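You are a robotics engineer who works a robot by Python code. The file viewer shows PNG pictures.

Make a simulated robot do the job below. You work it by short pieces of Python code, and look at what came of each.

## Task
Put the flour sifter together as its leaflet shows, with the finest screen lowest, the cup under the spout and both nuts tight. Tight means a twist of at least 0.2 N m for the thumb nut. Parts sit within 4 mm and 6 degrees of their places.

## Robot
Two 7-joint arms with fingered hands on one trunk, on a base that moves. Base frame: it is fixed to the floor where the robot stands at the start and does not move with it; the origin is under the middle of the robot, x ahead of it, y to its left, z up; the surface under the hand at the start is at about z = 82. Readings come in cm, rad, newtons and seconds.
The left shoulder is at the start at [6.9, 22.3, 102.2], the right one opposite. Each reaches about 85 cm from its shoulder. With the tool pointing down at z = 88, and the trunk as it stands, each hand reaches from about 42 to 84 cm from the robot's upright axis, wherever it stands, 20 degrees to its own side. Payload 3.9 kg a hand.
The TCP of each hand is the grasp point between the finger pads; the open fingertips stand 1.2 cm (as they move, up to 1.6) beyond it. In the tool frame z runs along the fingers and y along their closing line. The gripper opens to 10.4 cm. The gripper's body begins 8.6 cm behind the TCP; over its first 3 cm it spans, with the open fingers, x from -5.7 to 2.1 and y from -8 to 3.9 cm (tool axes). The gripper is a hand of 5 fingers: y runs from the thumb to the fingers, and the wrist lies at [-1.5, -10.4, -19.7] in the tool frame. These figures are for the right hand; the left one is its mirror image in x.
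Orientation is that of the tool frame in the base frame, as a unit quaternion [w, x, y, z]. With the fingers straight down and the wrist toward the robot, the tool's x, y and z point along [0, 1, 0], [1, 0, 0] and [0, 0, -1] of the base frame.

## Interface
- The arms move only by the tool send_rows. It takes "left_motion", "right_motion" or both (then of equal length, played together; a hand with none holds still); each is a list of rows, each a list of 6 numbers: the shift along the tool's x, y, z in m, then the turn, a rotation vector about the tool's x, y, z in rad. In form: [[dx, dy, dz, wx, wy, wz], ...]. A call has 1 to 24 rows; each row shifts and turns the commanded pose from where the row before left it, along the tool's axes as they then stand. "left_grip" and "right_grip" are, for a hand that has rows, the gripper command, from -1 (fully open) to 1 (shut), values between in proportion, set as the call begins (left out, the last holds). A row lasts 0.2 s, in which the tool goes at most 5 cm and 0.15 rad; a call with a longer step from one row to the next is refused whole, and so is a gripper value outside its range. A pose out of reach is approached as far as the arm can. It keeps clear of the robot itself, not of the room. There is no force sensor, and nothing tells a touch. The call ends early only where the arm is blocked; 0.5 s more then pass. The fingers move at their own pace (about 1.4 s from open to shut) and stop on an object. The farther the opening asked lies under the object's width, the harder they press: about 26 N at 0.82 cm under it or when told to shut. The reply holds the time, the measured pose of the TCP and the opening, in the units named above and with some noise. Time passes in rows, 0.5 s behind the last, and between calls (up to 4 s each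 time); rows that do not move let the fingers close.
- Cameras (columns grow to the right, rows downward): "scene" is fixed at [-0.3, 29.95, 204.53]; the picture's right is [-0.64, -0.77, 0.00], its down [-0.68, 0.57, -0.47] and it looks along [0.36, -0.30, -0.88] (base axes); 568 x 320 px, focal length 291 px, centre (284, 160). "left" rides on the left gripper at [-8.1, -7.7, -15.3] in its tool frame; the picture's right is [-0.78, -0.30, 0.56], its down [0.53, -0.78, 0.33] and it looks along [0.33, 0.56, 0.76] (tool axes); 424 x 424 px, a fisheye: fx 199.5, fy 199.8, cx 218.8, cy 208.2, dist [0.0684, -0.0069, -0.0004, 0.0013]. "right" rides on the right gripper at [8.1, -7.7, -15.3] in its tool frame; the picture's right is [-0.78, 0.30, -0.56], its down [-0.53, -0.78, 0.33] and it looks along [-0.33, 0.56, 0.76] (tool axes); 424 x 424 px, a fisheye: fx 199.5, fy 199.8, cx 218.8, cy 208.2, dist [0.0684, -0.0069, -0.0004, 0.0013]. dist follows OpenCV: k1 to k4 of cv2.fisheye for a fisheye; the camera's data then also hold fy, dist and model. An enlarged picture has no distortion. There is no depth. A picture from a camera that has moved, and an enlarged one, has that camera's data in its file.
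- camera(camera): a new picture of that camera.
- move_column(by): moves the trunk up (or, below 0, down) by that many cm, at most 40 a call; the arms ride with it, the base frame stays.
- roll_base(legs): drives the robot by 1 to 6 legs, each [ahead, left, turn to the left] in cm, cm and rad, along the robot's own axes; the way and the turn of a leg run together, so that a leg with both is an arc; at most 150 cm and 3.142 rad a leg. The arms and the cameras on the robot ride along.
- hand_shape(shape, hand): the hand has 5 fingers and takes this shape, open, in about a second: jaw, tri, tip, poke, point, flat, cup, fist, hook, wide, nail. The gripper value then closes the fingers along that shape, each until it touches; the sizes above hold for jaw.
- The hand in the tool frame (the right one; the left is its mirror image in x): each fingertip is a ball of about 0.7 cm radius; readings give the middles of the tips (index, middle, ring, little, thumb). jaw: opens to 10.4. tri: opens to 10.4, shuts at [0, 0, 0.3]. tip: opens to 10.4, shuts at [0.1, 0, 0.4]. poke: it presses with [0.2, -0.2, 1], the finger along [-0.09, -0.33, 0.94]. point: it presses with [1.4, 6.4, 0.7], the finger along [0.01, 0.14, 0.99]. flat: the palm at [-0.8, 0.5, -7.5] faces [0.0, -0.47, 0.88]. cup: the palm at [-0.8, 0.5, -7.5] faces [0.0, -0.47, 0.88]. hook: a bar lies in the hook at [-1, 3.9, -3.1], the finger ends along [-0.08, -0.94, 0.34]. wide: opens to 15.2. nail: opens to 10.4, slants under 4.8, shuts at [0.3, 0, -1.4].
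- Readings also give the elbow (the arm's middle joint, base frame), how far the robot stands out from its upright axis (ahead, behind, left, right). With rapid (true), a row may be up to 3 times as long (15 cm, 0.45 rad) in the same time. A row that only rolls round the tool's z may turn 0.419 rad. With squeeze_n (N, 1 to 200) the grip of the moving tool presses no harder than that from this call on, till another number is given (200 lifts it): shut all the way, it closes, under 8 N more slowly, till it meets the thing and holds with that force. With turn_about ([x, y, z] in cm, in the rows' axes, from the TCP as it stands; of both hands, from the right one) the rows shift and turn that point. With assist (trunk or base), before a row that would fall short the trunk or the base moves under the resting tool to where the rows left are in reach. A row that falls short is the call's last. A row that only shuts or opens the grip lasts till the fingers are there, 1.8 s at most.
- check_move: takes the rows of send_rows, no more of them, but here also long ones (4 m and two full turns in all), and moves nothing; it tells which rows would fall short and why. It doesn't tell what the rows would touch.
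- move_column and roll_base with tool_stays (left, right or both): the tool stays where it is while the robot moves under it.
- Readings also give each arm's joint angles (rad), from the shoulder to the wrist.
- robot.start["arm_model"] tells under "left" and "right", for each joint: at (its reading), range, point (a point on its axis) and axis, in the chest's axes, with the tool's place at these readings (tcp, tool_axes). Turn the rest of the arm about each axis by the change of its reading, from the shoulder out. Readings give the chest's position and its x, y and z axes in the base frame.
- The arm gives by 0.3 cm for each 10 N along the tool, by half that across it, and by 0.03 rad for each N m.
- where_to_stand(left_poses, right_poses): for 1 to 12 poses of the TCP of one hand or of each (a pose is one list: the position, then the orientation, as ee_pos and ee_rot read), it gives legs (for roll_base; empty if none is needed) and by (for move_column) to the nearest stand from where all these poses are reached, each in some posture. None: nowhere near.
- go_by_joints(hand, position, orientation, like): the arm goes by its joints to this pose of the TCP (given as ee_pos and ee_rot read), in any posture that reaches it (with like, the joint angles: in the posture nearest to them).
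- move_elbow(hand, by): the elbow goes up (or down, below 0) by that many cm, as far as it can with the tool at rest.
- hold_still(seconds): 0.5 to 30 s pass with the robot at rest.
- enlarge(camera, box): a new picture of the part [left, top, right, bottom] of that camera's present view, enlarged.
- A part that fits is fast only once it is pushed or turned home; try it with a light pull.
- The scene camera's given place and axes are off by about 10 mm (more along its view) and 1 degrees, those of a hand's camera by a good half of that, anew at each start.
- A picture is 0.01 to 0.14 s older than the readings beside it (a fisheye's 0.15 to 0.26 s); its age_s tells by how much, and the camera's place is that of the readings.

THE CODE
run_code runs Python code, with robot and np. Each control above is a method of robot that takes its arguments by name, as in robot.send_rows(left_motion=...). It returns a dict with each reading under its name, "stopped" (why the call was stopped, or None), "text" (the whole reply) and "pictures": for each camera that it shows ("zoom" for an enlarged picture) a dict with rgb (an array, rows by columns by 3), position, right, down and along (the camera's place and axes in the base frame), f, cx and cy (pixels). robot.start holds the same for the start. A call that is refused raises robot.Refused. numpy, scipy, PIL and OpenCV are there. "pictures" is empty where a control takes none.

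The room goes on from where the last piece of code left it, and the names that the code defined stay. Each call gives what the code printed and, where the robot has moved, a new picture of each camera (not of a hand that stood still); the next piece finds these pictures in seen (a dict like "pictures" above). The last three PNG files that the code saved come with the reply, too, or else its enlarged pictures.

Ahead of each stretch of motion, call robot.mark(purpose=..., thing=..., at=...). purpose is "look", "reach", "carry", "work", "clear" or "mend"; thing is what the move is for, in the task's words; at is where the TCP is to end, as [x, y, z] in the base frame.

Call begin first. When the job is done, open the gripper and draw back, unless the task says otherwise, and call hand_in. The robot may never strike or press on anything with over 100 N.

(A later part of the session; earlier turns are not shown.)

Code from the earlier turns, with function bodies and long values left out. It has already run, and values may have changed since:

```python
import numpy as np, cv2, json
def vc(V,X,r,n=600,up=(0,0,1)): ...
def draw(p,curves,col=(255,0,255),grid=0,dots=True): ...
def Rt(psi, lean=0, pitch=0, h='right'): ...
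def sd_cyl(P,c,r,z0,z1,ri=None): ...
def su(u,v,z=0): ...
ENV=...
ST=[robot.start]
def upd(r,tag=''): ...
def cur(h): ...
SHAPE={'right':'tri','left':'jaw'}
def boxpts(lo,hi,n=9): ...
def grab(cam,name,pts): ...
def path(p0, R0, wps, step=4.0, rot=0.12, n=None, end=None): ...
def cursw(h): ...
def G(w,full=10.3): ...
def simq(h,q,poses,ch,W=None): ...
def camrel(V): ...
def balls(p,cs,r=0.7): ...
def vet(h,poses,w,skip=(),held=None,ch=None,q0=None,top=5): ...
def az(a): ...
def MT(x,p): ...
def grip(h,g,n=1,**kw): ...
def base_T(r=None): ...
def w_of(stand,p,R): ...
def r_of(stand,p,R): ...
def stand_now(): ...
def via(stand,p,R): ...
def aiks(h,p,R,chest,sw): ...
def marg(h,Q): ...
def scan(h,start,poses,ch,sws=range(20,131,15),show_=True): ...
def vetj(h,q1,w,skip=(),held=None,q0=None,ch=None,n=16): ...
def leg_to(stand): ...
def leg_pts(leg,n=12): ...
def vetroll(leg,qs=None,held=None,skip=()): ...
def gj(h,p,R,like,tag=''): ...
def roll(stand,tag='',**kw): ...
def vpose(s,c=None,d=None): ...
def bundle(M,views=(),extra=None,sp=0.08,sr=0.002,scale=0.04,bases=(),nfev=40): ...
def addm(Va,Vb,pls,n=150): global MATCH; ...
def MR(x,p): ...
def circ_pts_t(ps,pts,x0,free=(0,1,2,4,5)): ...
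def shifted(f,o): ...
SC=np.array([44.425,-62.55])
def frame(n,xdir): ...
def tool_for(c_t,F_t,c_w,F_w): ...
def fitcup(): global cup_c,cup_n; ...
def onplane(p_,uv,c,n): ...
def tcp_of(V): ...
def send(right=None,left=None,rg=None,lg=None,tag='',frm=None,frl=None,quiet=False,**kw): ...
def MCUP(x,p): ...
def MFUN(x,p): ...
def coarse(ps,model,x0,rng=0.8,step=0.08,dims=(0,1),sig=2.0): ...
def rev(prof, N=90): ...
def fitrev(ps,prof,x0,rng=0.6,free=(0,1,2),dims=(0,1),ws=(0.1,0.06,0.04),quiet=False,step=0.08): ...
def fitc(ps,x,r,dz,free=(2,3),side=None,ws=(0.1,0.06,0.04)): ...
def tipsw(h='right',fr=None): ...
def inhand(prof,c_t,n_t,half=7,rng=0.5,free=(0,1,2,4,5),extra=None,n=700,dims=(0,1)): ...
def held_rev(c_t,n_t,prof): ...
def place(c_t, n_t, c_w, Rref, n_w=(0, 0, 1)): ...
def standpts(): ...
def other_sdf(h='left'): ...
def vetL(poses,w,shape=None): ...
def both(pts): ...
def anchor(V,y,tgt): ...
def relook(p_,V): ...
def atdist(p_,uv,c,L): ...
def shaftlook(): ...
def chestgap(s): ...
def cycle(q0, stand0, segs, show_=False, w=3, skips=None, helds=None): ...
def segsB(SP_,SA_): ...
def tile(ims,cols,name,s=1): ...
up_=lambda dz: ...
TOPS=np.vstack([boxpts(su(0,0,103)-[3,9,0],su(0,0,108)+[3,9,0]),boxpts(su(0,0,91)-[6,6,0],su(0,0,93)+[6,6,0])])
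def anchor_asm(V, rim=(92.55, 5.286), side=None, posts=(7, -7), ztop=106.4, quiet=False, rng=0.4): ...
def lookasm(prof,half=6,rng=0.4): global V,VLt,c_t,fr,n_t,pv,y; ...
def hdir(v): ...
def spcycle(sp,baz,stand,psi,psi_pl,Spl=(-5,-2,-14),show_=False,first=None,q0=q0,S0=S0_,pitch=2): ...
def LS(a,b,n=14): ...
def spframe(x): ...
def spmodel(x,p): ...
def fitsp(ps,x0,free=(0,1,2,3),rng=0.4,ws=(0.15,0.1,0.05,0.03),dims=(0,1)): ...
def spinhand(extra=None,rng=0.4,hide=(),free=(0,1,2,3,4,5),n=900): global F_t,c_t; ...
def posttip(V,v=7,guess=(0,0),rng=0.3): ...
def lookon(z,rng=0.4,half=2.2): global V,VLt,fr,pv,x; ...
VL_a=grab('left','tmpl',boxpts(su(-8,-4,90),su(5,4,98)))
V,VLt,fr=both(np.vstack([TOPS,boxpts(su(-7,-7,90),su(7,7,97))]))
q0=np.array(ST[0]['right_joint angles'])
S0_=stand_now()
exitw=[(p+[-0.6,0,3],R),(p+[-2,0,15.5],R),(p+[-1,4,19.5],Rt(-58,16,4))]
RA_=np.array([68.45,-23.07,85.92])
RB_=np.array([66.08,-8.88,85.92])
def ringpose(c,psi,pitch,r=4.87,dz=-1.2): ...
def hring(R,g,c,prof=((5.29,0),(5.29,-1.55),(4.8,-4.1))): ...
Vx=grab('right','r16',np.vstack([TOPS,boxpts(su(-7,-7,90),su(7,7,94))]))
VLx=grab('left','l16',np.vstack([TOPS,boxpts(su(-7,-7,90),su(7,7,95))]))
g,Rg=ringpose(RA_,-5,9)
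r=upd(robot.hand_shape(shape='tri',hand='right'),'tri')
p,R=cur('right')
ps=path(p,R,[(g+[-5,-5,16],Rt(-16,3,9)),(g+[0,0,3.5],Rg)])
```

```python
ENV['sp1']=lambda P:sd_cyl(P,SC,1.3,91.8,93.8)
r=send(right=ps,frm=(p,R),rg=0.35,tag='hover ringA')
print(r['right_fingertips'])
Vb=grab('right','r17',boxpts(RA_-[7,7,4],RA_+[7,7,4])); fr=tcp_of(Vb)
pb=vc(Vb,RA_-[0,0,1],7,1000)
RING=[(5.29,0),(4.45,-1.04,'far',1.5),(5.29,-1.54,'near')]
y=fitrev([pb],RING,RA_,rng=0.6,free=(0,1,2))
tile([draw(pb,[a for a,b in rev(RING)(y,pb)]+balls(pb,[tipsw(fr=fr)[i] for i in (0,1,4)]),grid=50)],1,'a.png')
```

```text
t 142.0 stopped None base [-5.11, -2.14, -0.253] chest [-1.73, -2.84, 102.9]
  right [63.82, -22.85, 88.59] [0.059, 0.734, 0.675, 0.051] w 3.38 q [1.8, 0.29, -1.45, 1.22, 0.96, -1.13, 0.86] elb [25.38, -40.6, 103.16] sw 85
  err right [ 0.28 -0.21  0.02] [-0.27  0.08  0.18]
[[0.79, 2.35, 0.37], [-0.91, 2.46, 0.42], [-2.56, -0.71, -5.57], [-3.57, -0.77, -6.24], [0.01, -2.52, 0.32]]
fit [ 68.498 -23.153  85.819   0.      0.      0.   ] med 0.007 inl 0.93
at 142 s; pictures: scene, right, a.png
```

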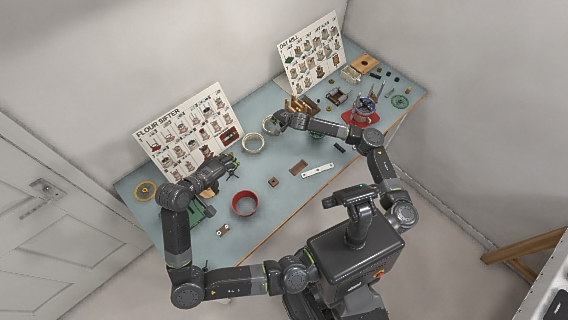

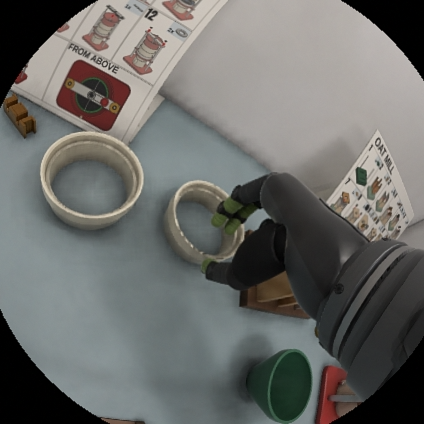

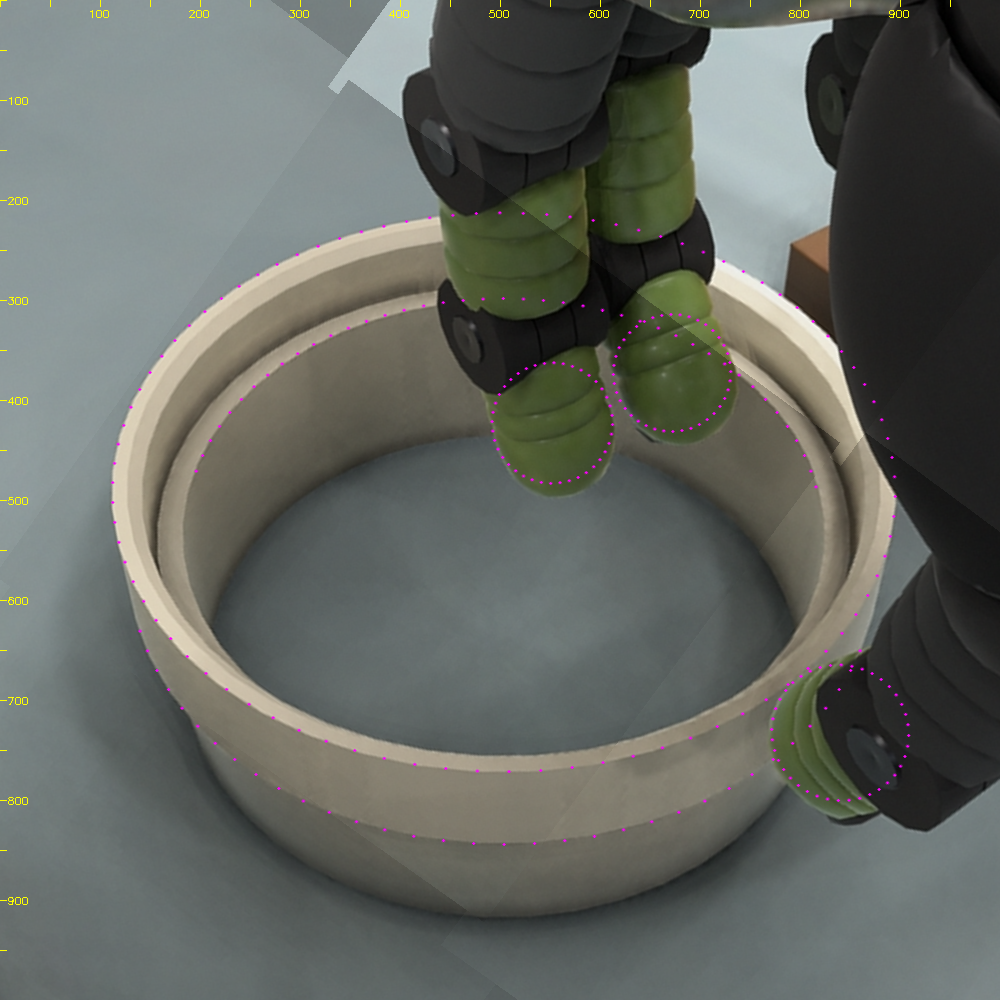

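```python
RA_=y[:3].copy(); g,Rg=ringpose(RA_,-5,9,r=4.85,dz=-1.05)
r=send(right=path(*fr,[(g,Rg)],step=1.5),frm=fr,tag='down ringA',quiet=True)
Vb=grab('right','r18',boxpts(RA_-[7,7,4],RA_+[7,7,2])); fr=tcp_of(Vb)
pb=vc(Vb,RA_-[0,0,1],7,800); y=fitrev([pb],RING,RA_,rng=0.5,free=(0,1,2))
T=tipsw(fr=fr); print([(round(float(np.linalg.norm((T[i]-y[:3])[:2])),2),round(float(T[i][2]-y[2]),2)) for i in (0,1,4)])
tile([draw(pb,[a for a,b in rev(RING)(y,pb)]+balls(pb,[T[i] for i in (0,1,4)]),grid=50)],1,'a.png')
```

```text
err right [-0.12  0.07 -0.04] [ 0.22 -0.1   0.06]
fit [ 68.564 -23.053  85.668   0.      0.      0.   ] med 0.009 inl 0.95
[(2.87, -0.52), (2.78, -0.56), (7.56, -1.25)]
at 143 s; pictures: scene, right, a.png
```

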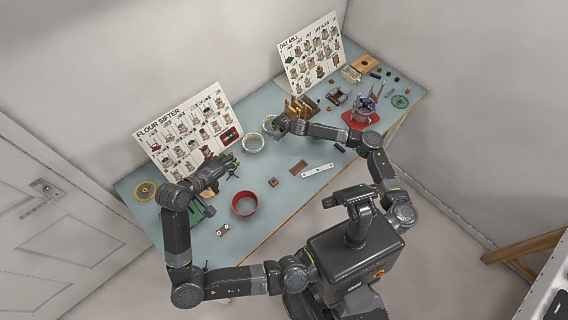

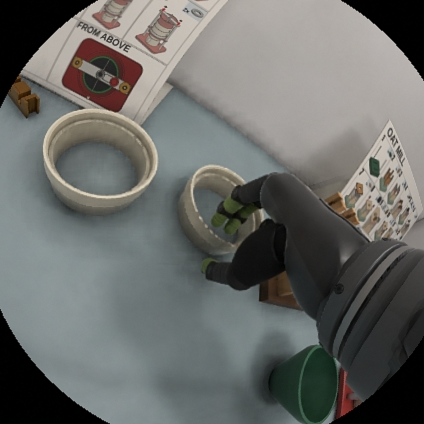

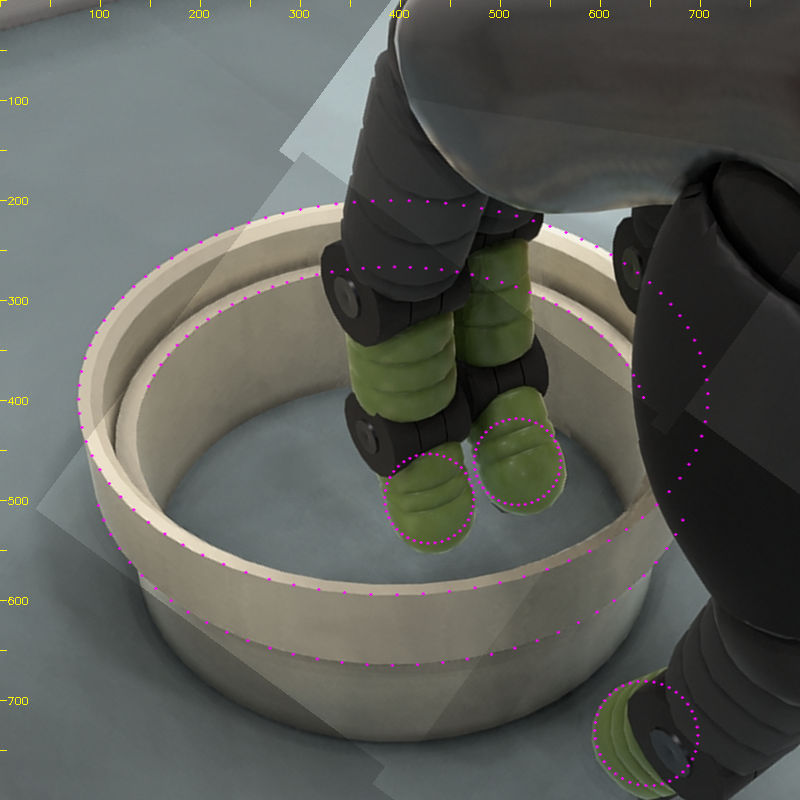

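```python
p,R=fr
r=send(right=[(p+az(-5)*0.2,R)],frm=fr,tag='fine',quiet=True)
grip('right',1.0,squeeze_n=14)
Vb=grab('right','r19',boxpts(RA_-[7,7,4],RA_+[7,7,2])); fr=tcp_of(Vb)
pb=vc(Vb,RA_-[0,0,1],7,800); y=fitrev([pb],RING,y,rng=0.5,free=(0,1,2,4,5))
T=tipsw(fr=fr); print([(round(float(np.linalg.norm((T[i]-y[:3])[:2])),2),round(float(T[i][2]-y[2]),2)) for i in (0,1,4)])
tile([draw(pb,[a for a,b in rev(RING)(y,pb)]+balls(pb,[T[i] for i in (0,1,4)]),grid=50)],1,'a.png')
```

```text
err right [-0.17  0.18 -0.13] [ 0.04  0.06 -0.  ]
grip t 145.9 None w 0.34 [[0.9, 0.61, 0.43], [-0.93, 0.78, 0.35], [-2.43, -0.74, -5.97], [-3.56, -0.73, -6.64], [0.03, -1.06, 0.25]]
fit [ 6.8425e+01 -2.3057e+01  8.5789e+01  0.0000e+00  9.0000e-03  1.0000e-03] med 0.008 inl 0.87
[(4.28, -1.11), (4.13, -1.01), (5.86, -1.2)]
at 146 s; pictures: scene, right, a.png
```

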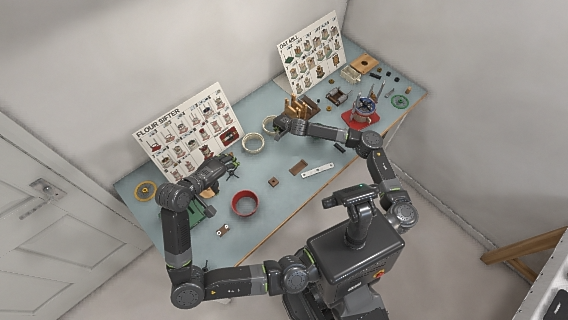

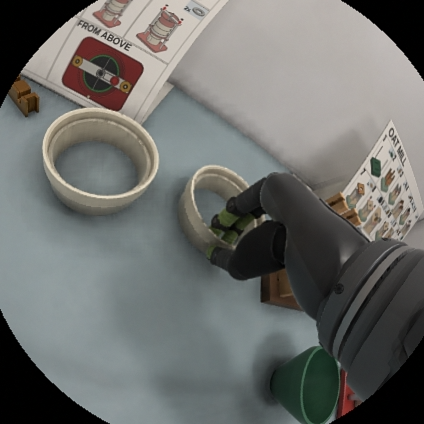

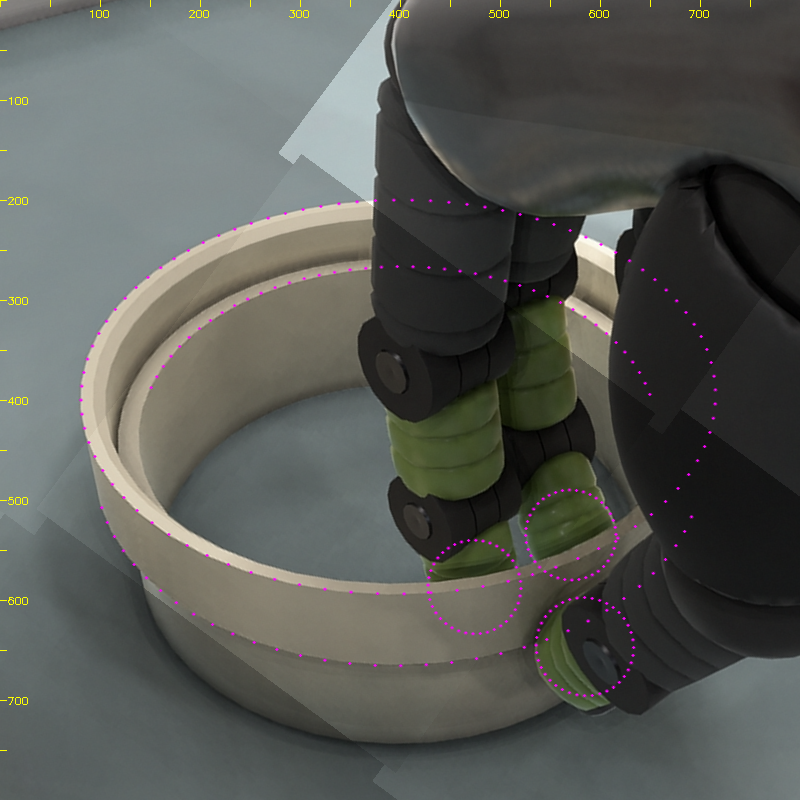

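```python
c_t=(y[:3]-fr[0])@fr[1]; n_t=fr[1].T@np.array([0,0,1.]); ENV.pop('ringA',None)
robot.mark(purpose='carry',thing='first ring',at=[float(v) for v in ringpose(su(0,0,95.9),-25,9)[0]])
p,R=cur('right')
ps=path(p,R,[(p+[0,0,2],R),(p+[-1.5,0,8],R),(p+[-8,-6,20],Rt(-10,0,9))],step=3); q=vet('right',ps,1,held=held_rev(c_t,n_t,((5.29,0),(5.29,-1.55),(4.8,-4.1))))
r=send(right=ps,frm=(p,R),tag='lift ringA')
V,pv,y,c_t,n_t,fr=inhand(RING,c_t,n_t,half=7,rng=0.6,dims=(0,1,2),n=900)
tile([draw(pv,[a for a,b in rev(RING)(y,pv)],grid=50)],1,'a.png')
```

```text
rows 10 margin 0.55 (row 9 j6) dq 0.05 q [2.05, 0.5, -1.31, 1.44, 1.14, -1.45, 0.85] sw 81 elb [21.0, -46.0, 111.0] [(0.5, 'table', 'held', 0), (3.4, 'rack', 'held', 0), (3.6, 'wood', 'held', 6), (3.8, 'ringB', 'held', 0), (9.6, 'gfun', 'palm', 0)]
t 148.4 stopped None base [-5.11, -2.14, -0.253] chest [-1.75, -2.81, 102.7]
  right [55.17, -28.66, 105.22] [0.062, 0.764, 0.641, 0.052] w 0.24 q [2.07, 0.49, -1.33, 1.44, 1.16, -1.45, 0.86] elb [20.44, -45.8, 111.26] sw 83
  err right [-0.3   0.02  0.24] [-0.05 -0.27 -0.01]
fit [ 5.99220e+01 -2.92690e+01  1.05279e+02  0.00000e+00 -1.70000e-02
  1.30000e-02] med 0.016 inl 0.66
in tool [0.11 4.49 0.74] [ 0.009  0.141 -0.99 ] tilt 1.2
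at 148 s; pictures: scene, right, a.png
```

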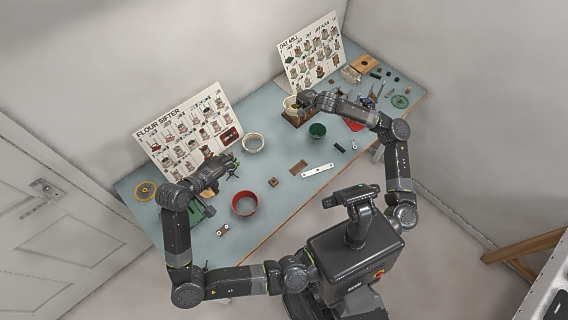

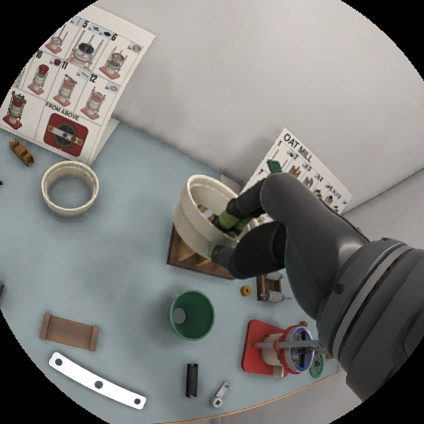

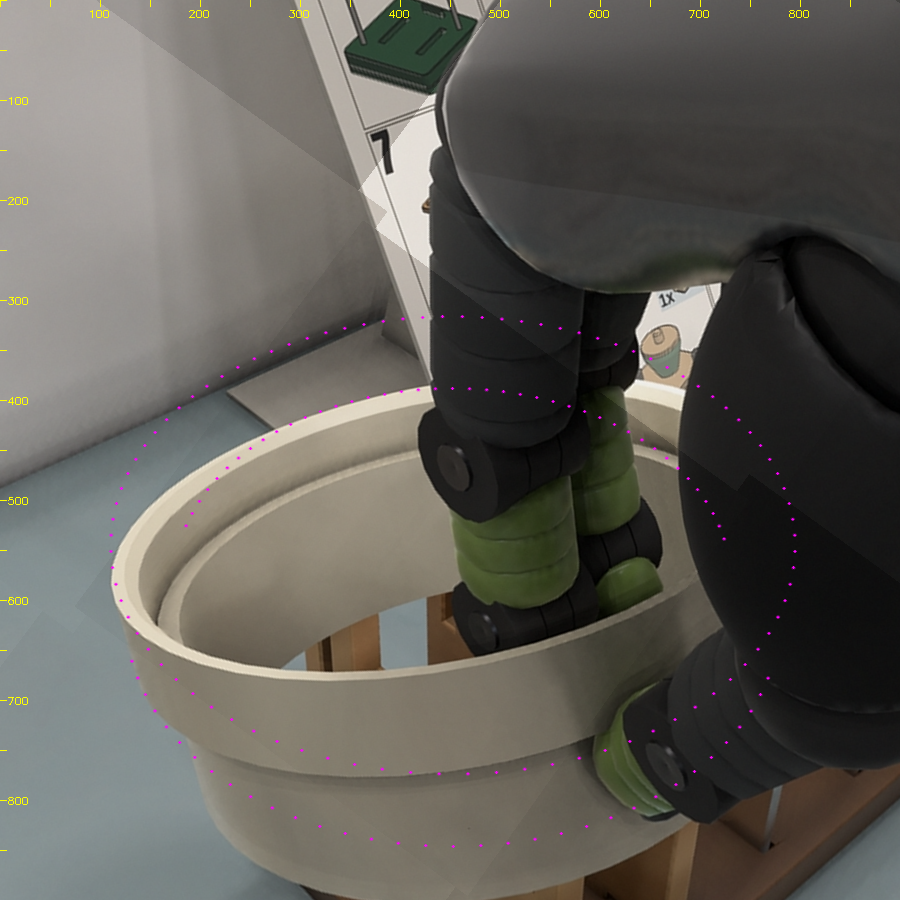

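```python
yy=circ_pts_t([pv],[[(112,580),(200,462),(300,415),(400,390),(660,386),(200,662),(330,681),(450,673),(560,646),(680,596)]],[y[0],y[1],y[2]-1,5.29,0.2,0])
y=fitrev([pv],RING,yy,rng=None,free=(0,1,2,4,5))
def setheld(y,fr):
    global c_t,n_t
    nn=np.array([y[4],y[5],1]); nn/=np.linalg.norm(nn); c_t,n_t=(y[:3]-fr[0])@fr[1],fr[1].T@nn; print('in tool',np.round(c_t,2),np.round(n_t,3),'tilt %.1f'%np.degrees(np.arccos(nn[2])))
setheld(y,fr); print(ST[0]['right_fingertips'])
T=tipsw(fr=fr); nn=fr[1]@n_t; print([(round(float(np.linalg.norm(np.cross(T[i]-y[:3],nn))),2),round(float((T[i]-y[:3])@nn),2)) for i in (0,1,4)])
VLt=grab('left','tmpl',boxpts(y[:3]-[9,7,6],y[:3]+[7,7,6])); pl_=vc(VLt,y[:3]-[1,0,0],8,900)
tile([draw(p_,[a for a,b in rev(RING)(y,p_)],grid=50) for p_ in (pv,pl_)],2,'a.png')
```

```text
circ [ 6.04570e+01 -2.94020e+01  1.04978e+02  5.29000e+00  3.00000e-01
 -3.10000e-02] rms px 0.73
fit [ 6.05200e+01 -2.94090e+01  1.04939e+02  0.00000e+00  3.15000e-01
 -1.90000e-02] med 0.009 inl 0.85
in tool [0.08 5.04 1.18] [ 0.033  0.449 -0.893] tilt 17.5
[[0.72, 0.49, 0.38], [-0.79, 0.75, 0.23], [-2.55, -0.45, -6.5], [-3.72, -0.58, -7.11], [-0.07, -0.81, 0.2]]
[(4.48, -1.31), (4.34, -1.11), (5.67, -1.76)]
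at 148 s; pictures: a.png
```

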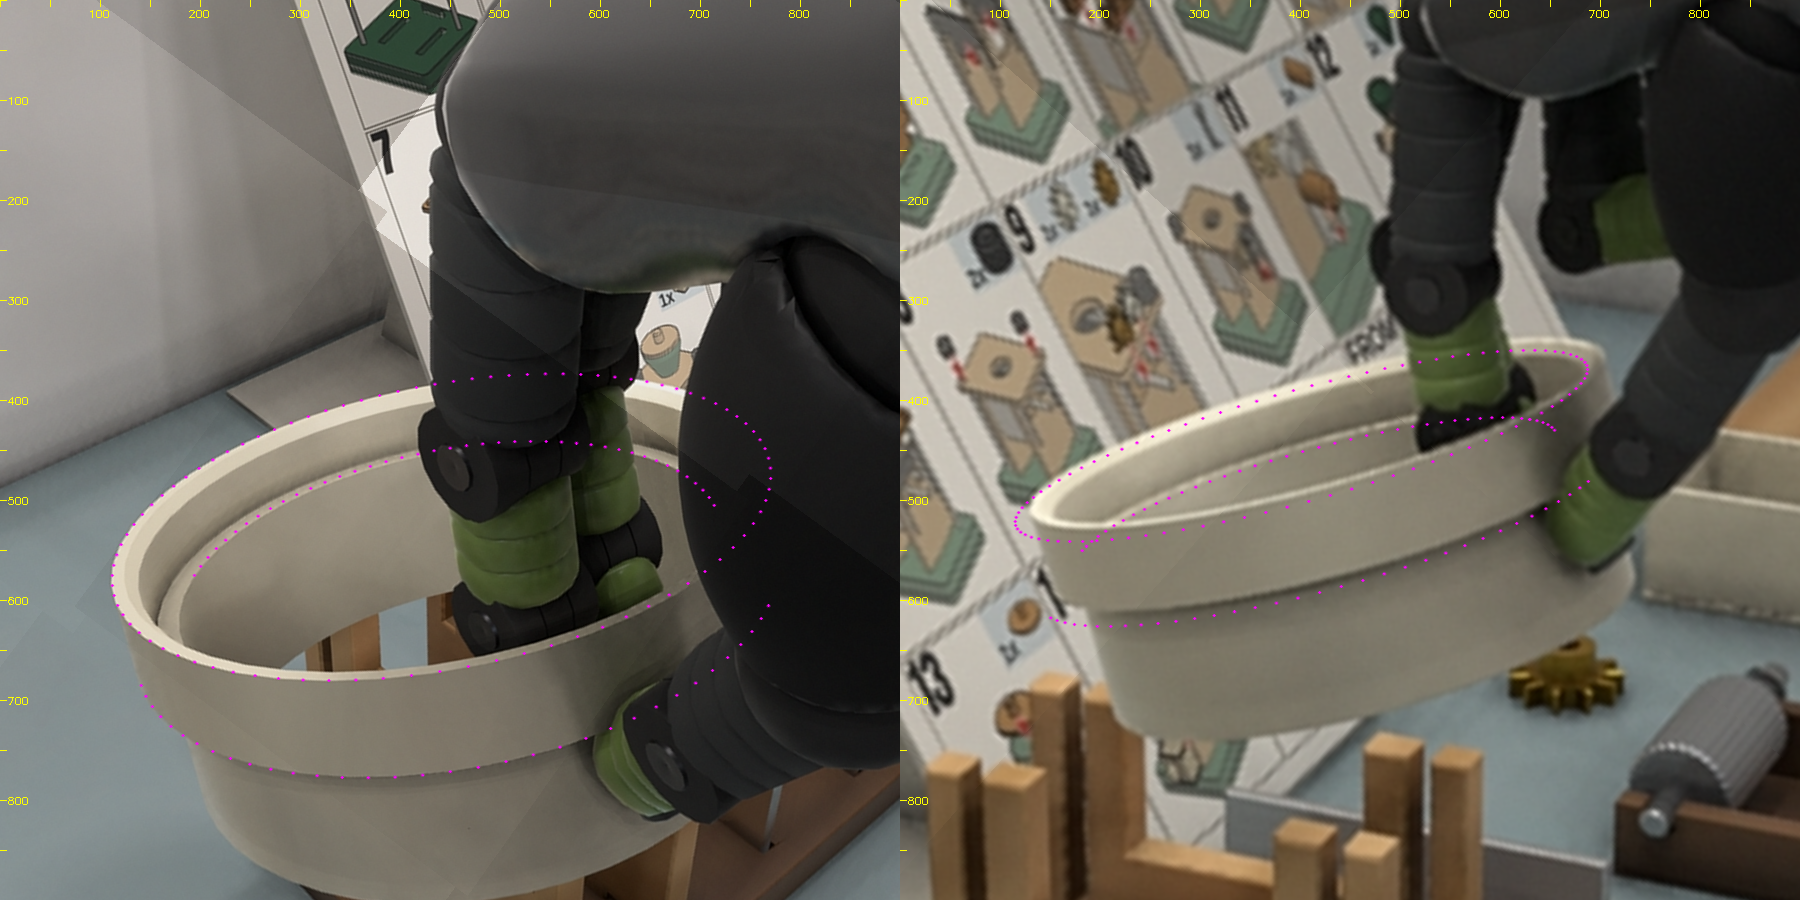

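```python
RP=((5.29,0),(5.29,-1.55),(4.8,-4.1)); hr=held_rev(c_t,n_t,RP)
p,R=cur('right')
for psp in (-15,-25,-35):
    top=place(c_t,n_t,su(0,0,113.3),Rt(psp,0,26)); seat=place(c_t,n_t,su(0,0,95.9),Rt(psp,0,26)); mid=place(c_t,n_t,su(3,13,113.3),Rt(psp+7,0,26))
    ps=path(p,R,[mid,top]); q=vet('right',ps,1,held=hr); q=vet('right',path(*top,[seat]),2.0,q0=q)
print(np.round(seat[0],2))
```

```text
rows 12 margin 0.56 (row 0 j6) dq 0.10 q [2.04, 1.31, -1.12, 1.56, 1.37, -1.18, 0.28] sw 61 elb [-2.0, -58.0, 106.0] [(1.9, 'shaft', 'held', 9), (2.7, 'postL', 'held', 7), (3.1, 'postR', 'held', 11), (5.5, 'wood', 'held', 0), (13.7, 'gfun', 'held', 0)]
  rows 7 margin 0.70 (row 6 j4) dq 0.10 q [1.72, 1.53, -1.33, 1.81, 1.21, -0.69, 0.49] sw 83 elb [-8.0, -58.0, 102.0] [(0.9, 'funnel', 'thumb', 6), (1.8, 'shaft', 'index', 3), (1.8, 'sp1', 'middle', 6), (1.9, 'sring', 'thumb', 6), (3.8, 'postR', 'little', 3)]
  rows 12 margin 0.55 (row 1 j6) dq 0.09 q [2.09, 1.28, -1.19, 1.66, 1.17, -1.26, 0.55] sw 64 elb [-1.0, -58.0, 106.0] [(1.9, 'shaft', 'held', 9), (2.6, 'postL', 'held', 7), (3.2, 'postR', 'held', 11), (5.5, 'wood', 'held', 0), (13.7, 'gfun', 'held', 0)]
  rows 7 margin 0.60 (row 6 j4) dq 0.08 q [1.77, 1.49, -1.38, 1.91, 0.9, -0.85, 0.86] sw 84 elb [-7.0, -58.0, 102.0] [(0.9, 'funnel', 'thumb', 6), (1.8, 'shaft', 'index', 3), (1.8, 'sp1', 'middle', 6), (1.9, 'sring', 'thumb', 6), (4.7, 'postL', 'index', 3)]
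  rows 11 margin 0.51 (row 3 j6) dq 0.09 q [2.14, 1.22, -1.26, 1.71, 1.0, -1.39, 0.77] sw 68 elb [1.0, -57.0, 107.0] [(1.9, 'shaft', 'held', 8), (2.7, 'postL', 'held', 9), (3.1, 'postR', 'held', 10), (5.6, 'wood', 'held', 0), (13.7, 'gfun', 'held', 0)]
  rows 7 margin 0.55 (row 6 j4) dq 0.07 q [1.83, 1.42, -1.44, 1.97, 0.72, -1.07, 1.12] sw 84 elb [-5.0, -58.0, 103.0] [(0.9, 'funnel', 'thumb', 6), (1.8, 'shaft', 'index', 3), (1.8, 'sp1', 'middle', 6), (1.9, 'sring', 'thumb', 6), (4.1, 'postL', 'index', 3)]
[ 40.28 -59.69  94.69]
at 148 s; pictures: none, as the robot has not moved
```

```python
top=place(c_t,n_t,su(0,0,113.3),Rt(-25,0,26)); mid=place(c_t,n_t,su(3,13,113.3),Rt(-18,0,26))
r=send(right=path(p,R,[mid,top],step=3.5),frm=(p,R),tag='ring over shaft')
def lookring(z,rng=0.4,prof=None,half=7):
    global V,pv,y,c_t,n_t,fr,VLt,pl_
    prof=prof or RING
    V,pv,y,c_t,n_t,fr=inhand(prof,c_t,n_t,half=half,rng=rng,extra=np.vstack([TOPS,boxpts(su(-6,-6,91),su(6,6,z))]),n=900)
    VLt=grab('left','tmpl',np.vstack([TOPS,boxpts(su(-9,-4,min(z-7,104)),su(7,4,z+3))])); pl_=vc(VLt,su(0,0,z-3),7.5,900)
    tile([draw(p_,[a for a,b in rev(prof)(y,p_)],grid=50) for p_ in (pv,pl_)],2,'a.png')
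lookring(113.3)
```

```text
t 152.0 stopped None base [-5.11, -2.14, -0.253] chest [-2.02, -2.85, 103.4]
  right [40.36, -60.29, 112.04] [0.187, 0.823, 0.518, 0.139] w 0.16 q [2.0, 1.26, -1.12, 1.67, 1.13, -1.27, 0.57] elb [-0.82, -57.82, 106.26] sw 64
  err right [ 0.51  0.17 -0.05] [ 0.02 -0.24 -0.16]
fit [ 4.41250e+01 -6.21920e+01  1.13884e+02  0.00000e+00 -2.00000e-03
 -1.30000e-02] med 0.011 inl 0.86
in tool [-0.05  4.64  0.48] [ 0.021  0.455 -0.89 ] tilt 0.7
at 152 s; pictures: scene, right, a.png
```

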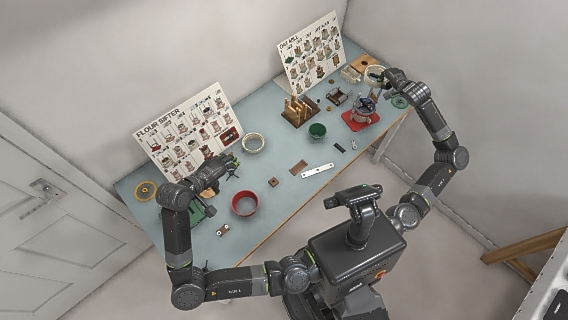

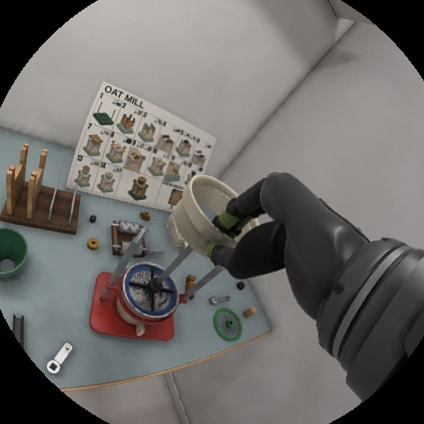

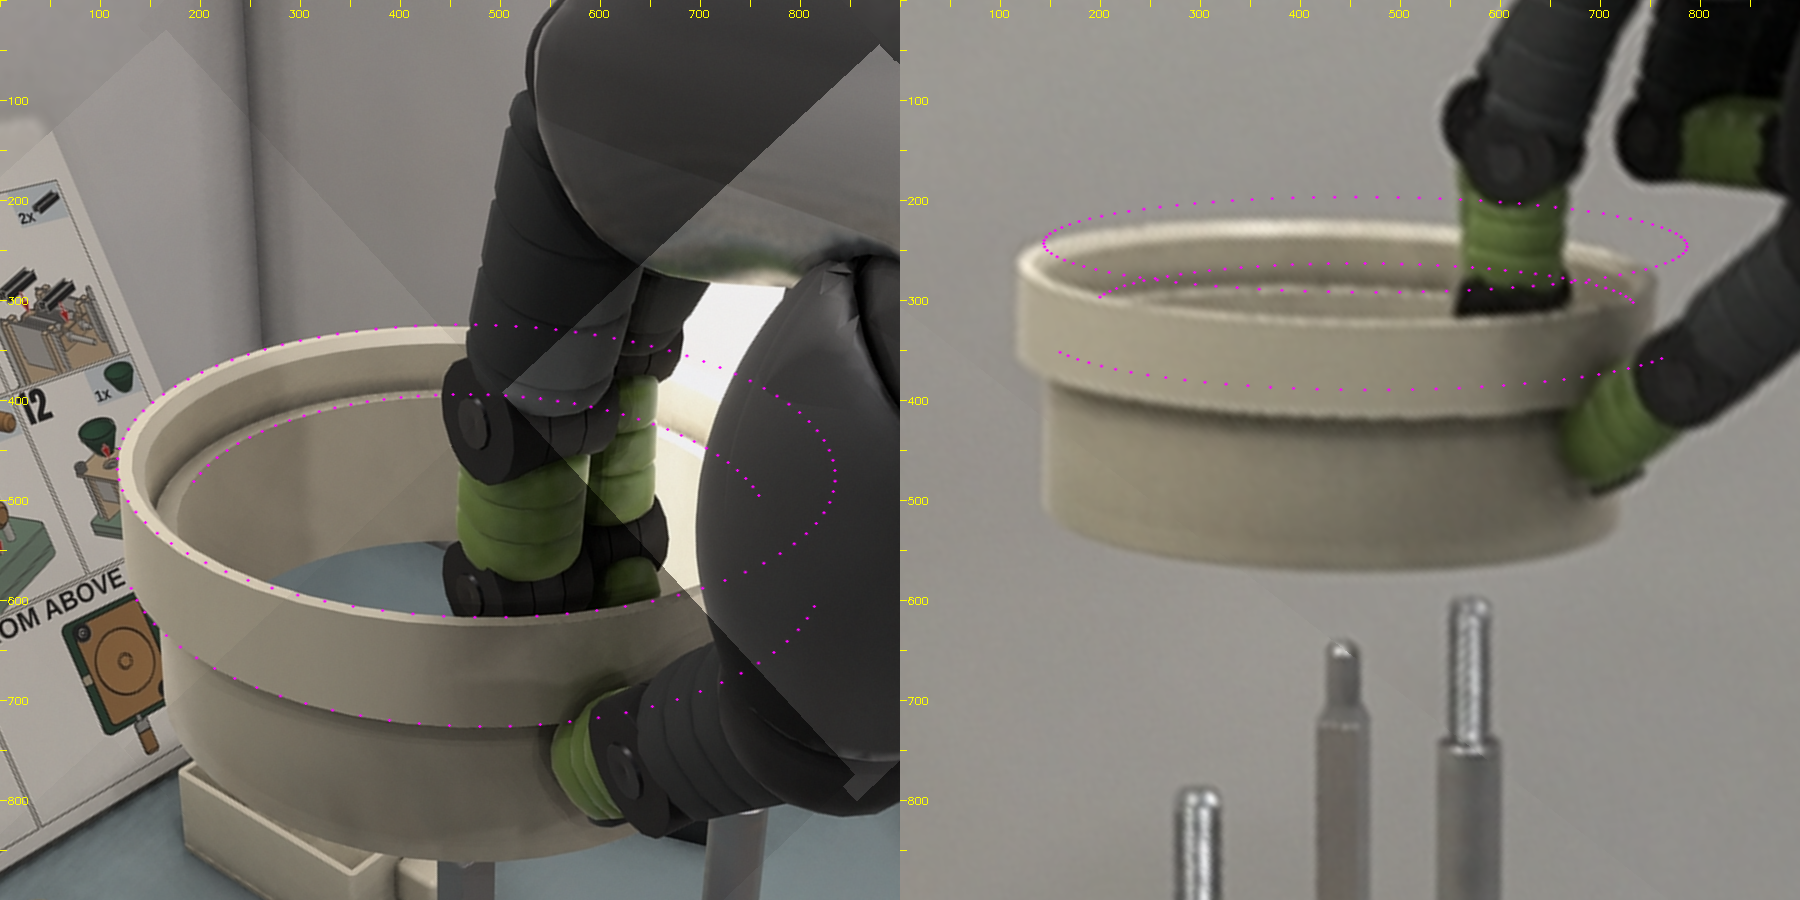

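```python
TIP=su(0,0,107.19)
def anchorL(uv,tgt=None):
    tgt=TIP if tgt is None else tgt
    X=onplane(pl_,uv,tgt,np.array(pl_['along'])); anchor(VLt,X,tgt); print('left shift',np.round(tgt-X,2))
anchorL((442,640))
d0=V.d.copy(); ia=anchor_asm(V,posts=(),rng=0.5); dV=V.d[:3]-d0[:3]; fr=tcp_of(V); print(dV,fr[0])
RING2=[(5.29,0),(4.45,-1.04,'far',1.2),(5.29,-1.54,'near'),(4.74,-4.1,'near',1.0)]
pv=vc(V,su(0,0,112),7.5,900); pl_=vc(VLt,su(0,0,111),7.5,900)
y=fitrev([pv,pl_],RING2,[SC[0],SC[1],113.3,0,0,0],rng=0.5,dims=(0,1,2),free=(0,1,2,4,5),step=0.1)
print(np.round(y[:2]-SC,2)); 
tile([draw(p_,[a for a,b in rev(RING2)(y,p_)],grid=50) for p_ in (pv,pl_)]+ia,2,'a.png')
```

```text
left shift [-0.13 -0.05  0.14]
fit [-0.011  0.175  0.129] med 0.003 inl 0.99
[ 0.01088087 -0.17486905 -0.12896525] [ 40.23407456 -60.41689764 112.08645734]
fit [ 4.44120e+01 -6.25540e+01  1.13569e+02  0.00000e+00 -1.40000e-02
 -4.00000e-03] med 0.021 inl 0.58
[-0.01 -0.  ]
at 152 s; pictures: a.png
```

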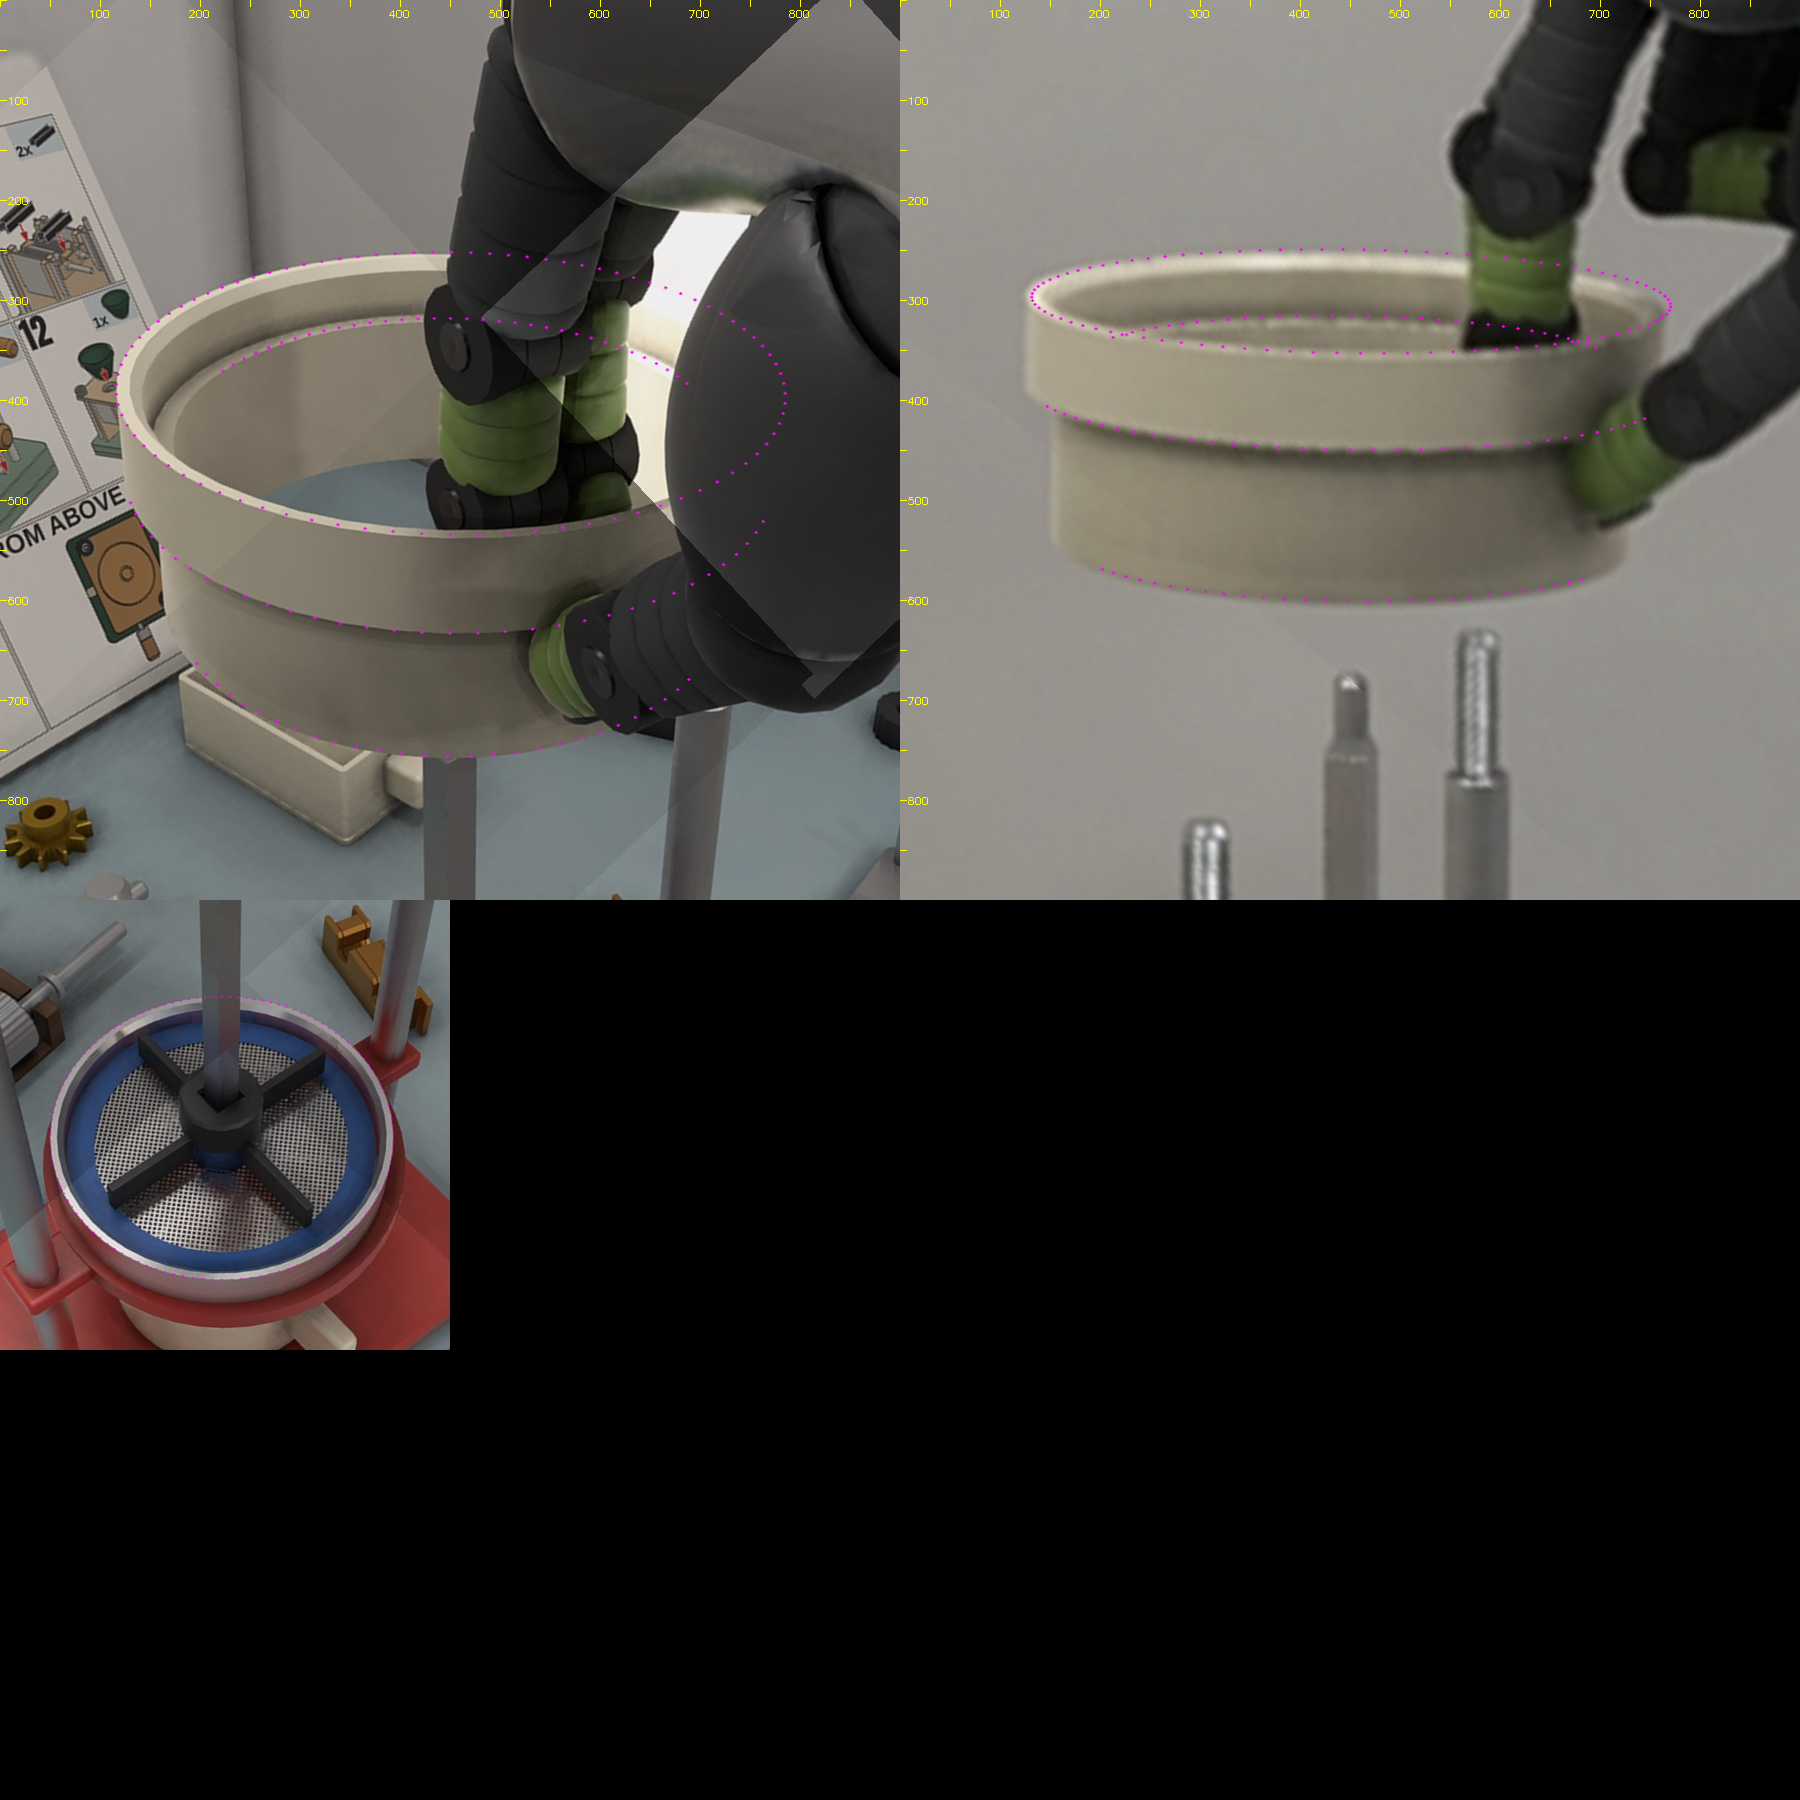

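```python
setheld(y,fr); hr=held_rev(c_t,n_t,RP)
tg=place(c_t,n_t,su(0,0,97.05)+[-0.05,0,0],fr[1]); ps=path(*fr,[tg],step=2.5); vet('right',ps,0.5,held=hr)
r=send(right=ps,frm=fr,tag='ring down')
p,R=cur('right'); c=p+R@c_t
V,VLt,fr=both(np.vstack([TOPS,boxpts(su(-8,-7,90),su(7,7,99))]))
pv=vc(V,su(0,0,94.5),7,900); pl_=vc(VLt,su(0,0,94.5),7,900)
tile([draw(p_,[],grid=50) for p_ in (pv,pl_)],2,'a.png')
```

```text
in tool [-0.11  4.86  0.79] [ 0.023  0.442 -0.897] tilt 0.8
  rows 9 margin 0.62 (row 8 j4) dq 0.05 q [1.69, 1.46, -1.3, 1.89, 0.9, -0.89, 0.85] sw 83 elb [-6.0, -58.0, 103.0] [(0.2, 'funnel', 'held', 8), (1.1, 'postR', 'held', 3), (1.2, 'postL', 'held', 3), (1.7, 'sring', 'held', 8), (2.1, 'shaft', 'middle', 3)]
t 154.2 stopped None base [-5.11, -2.14, -0.253] chest [-2.04, -2.84, 103.4]
  right [39.95, -60.24, 95.52] [0.184, 0.824, 0.52, 0.132] w 0.23 q [1.64, 1.46, -1.24, 1.91, 0.9, -0.91, 0.85] elb [-6.77, -58.32, 102.22] sw 82
  err right [-0.23  0.18 -0.1 ] [0.2  0.05 0.08]
at 154 s; pictures: scene, right, a.png
```

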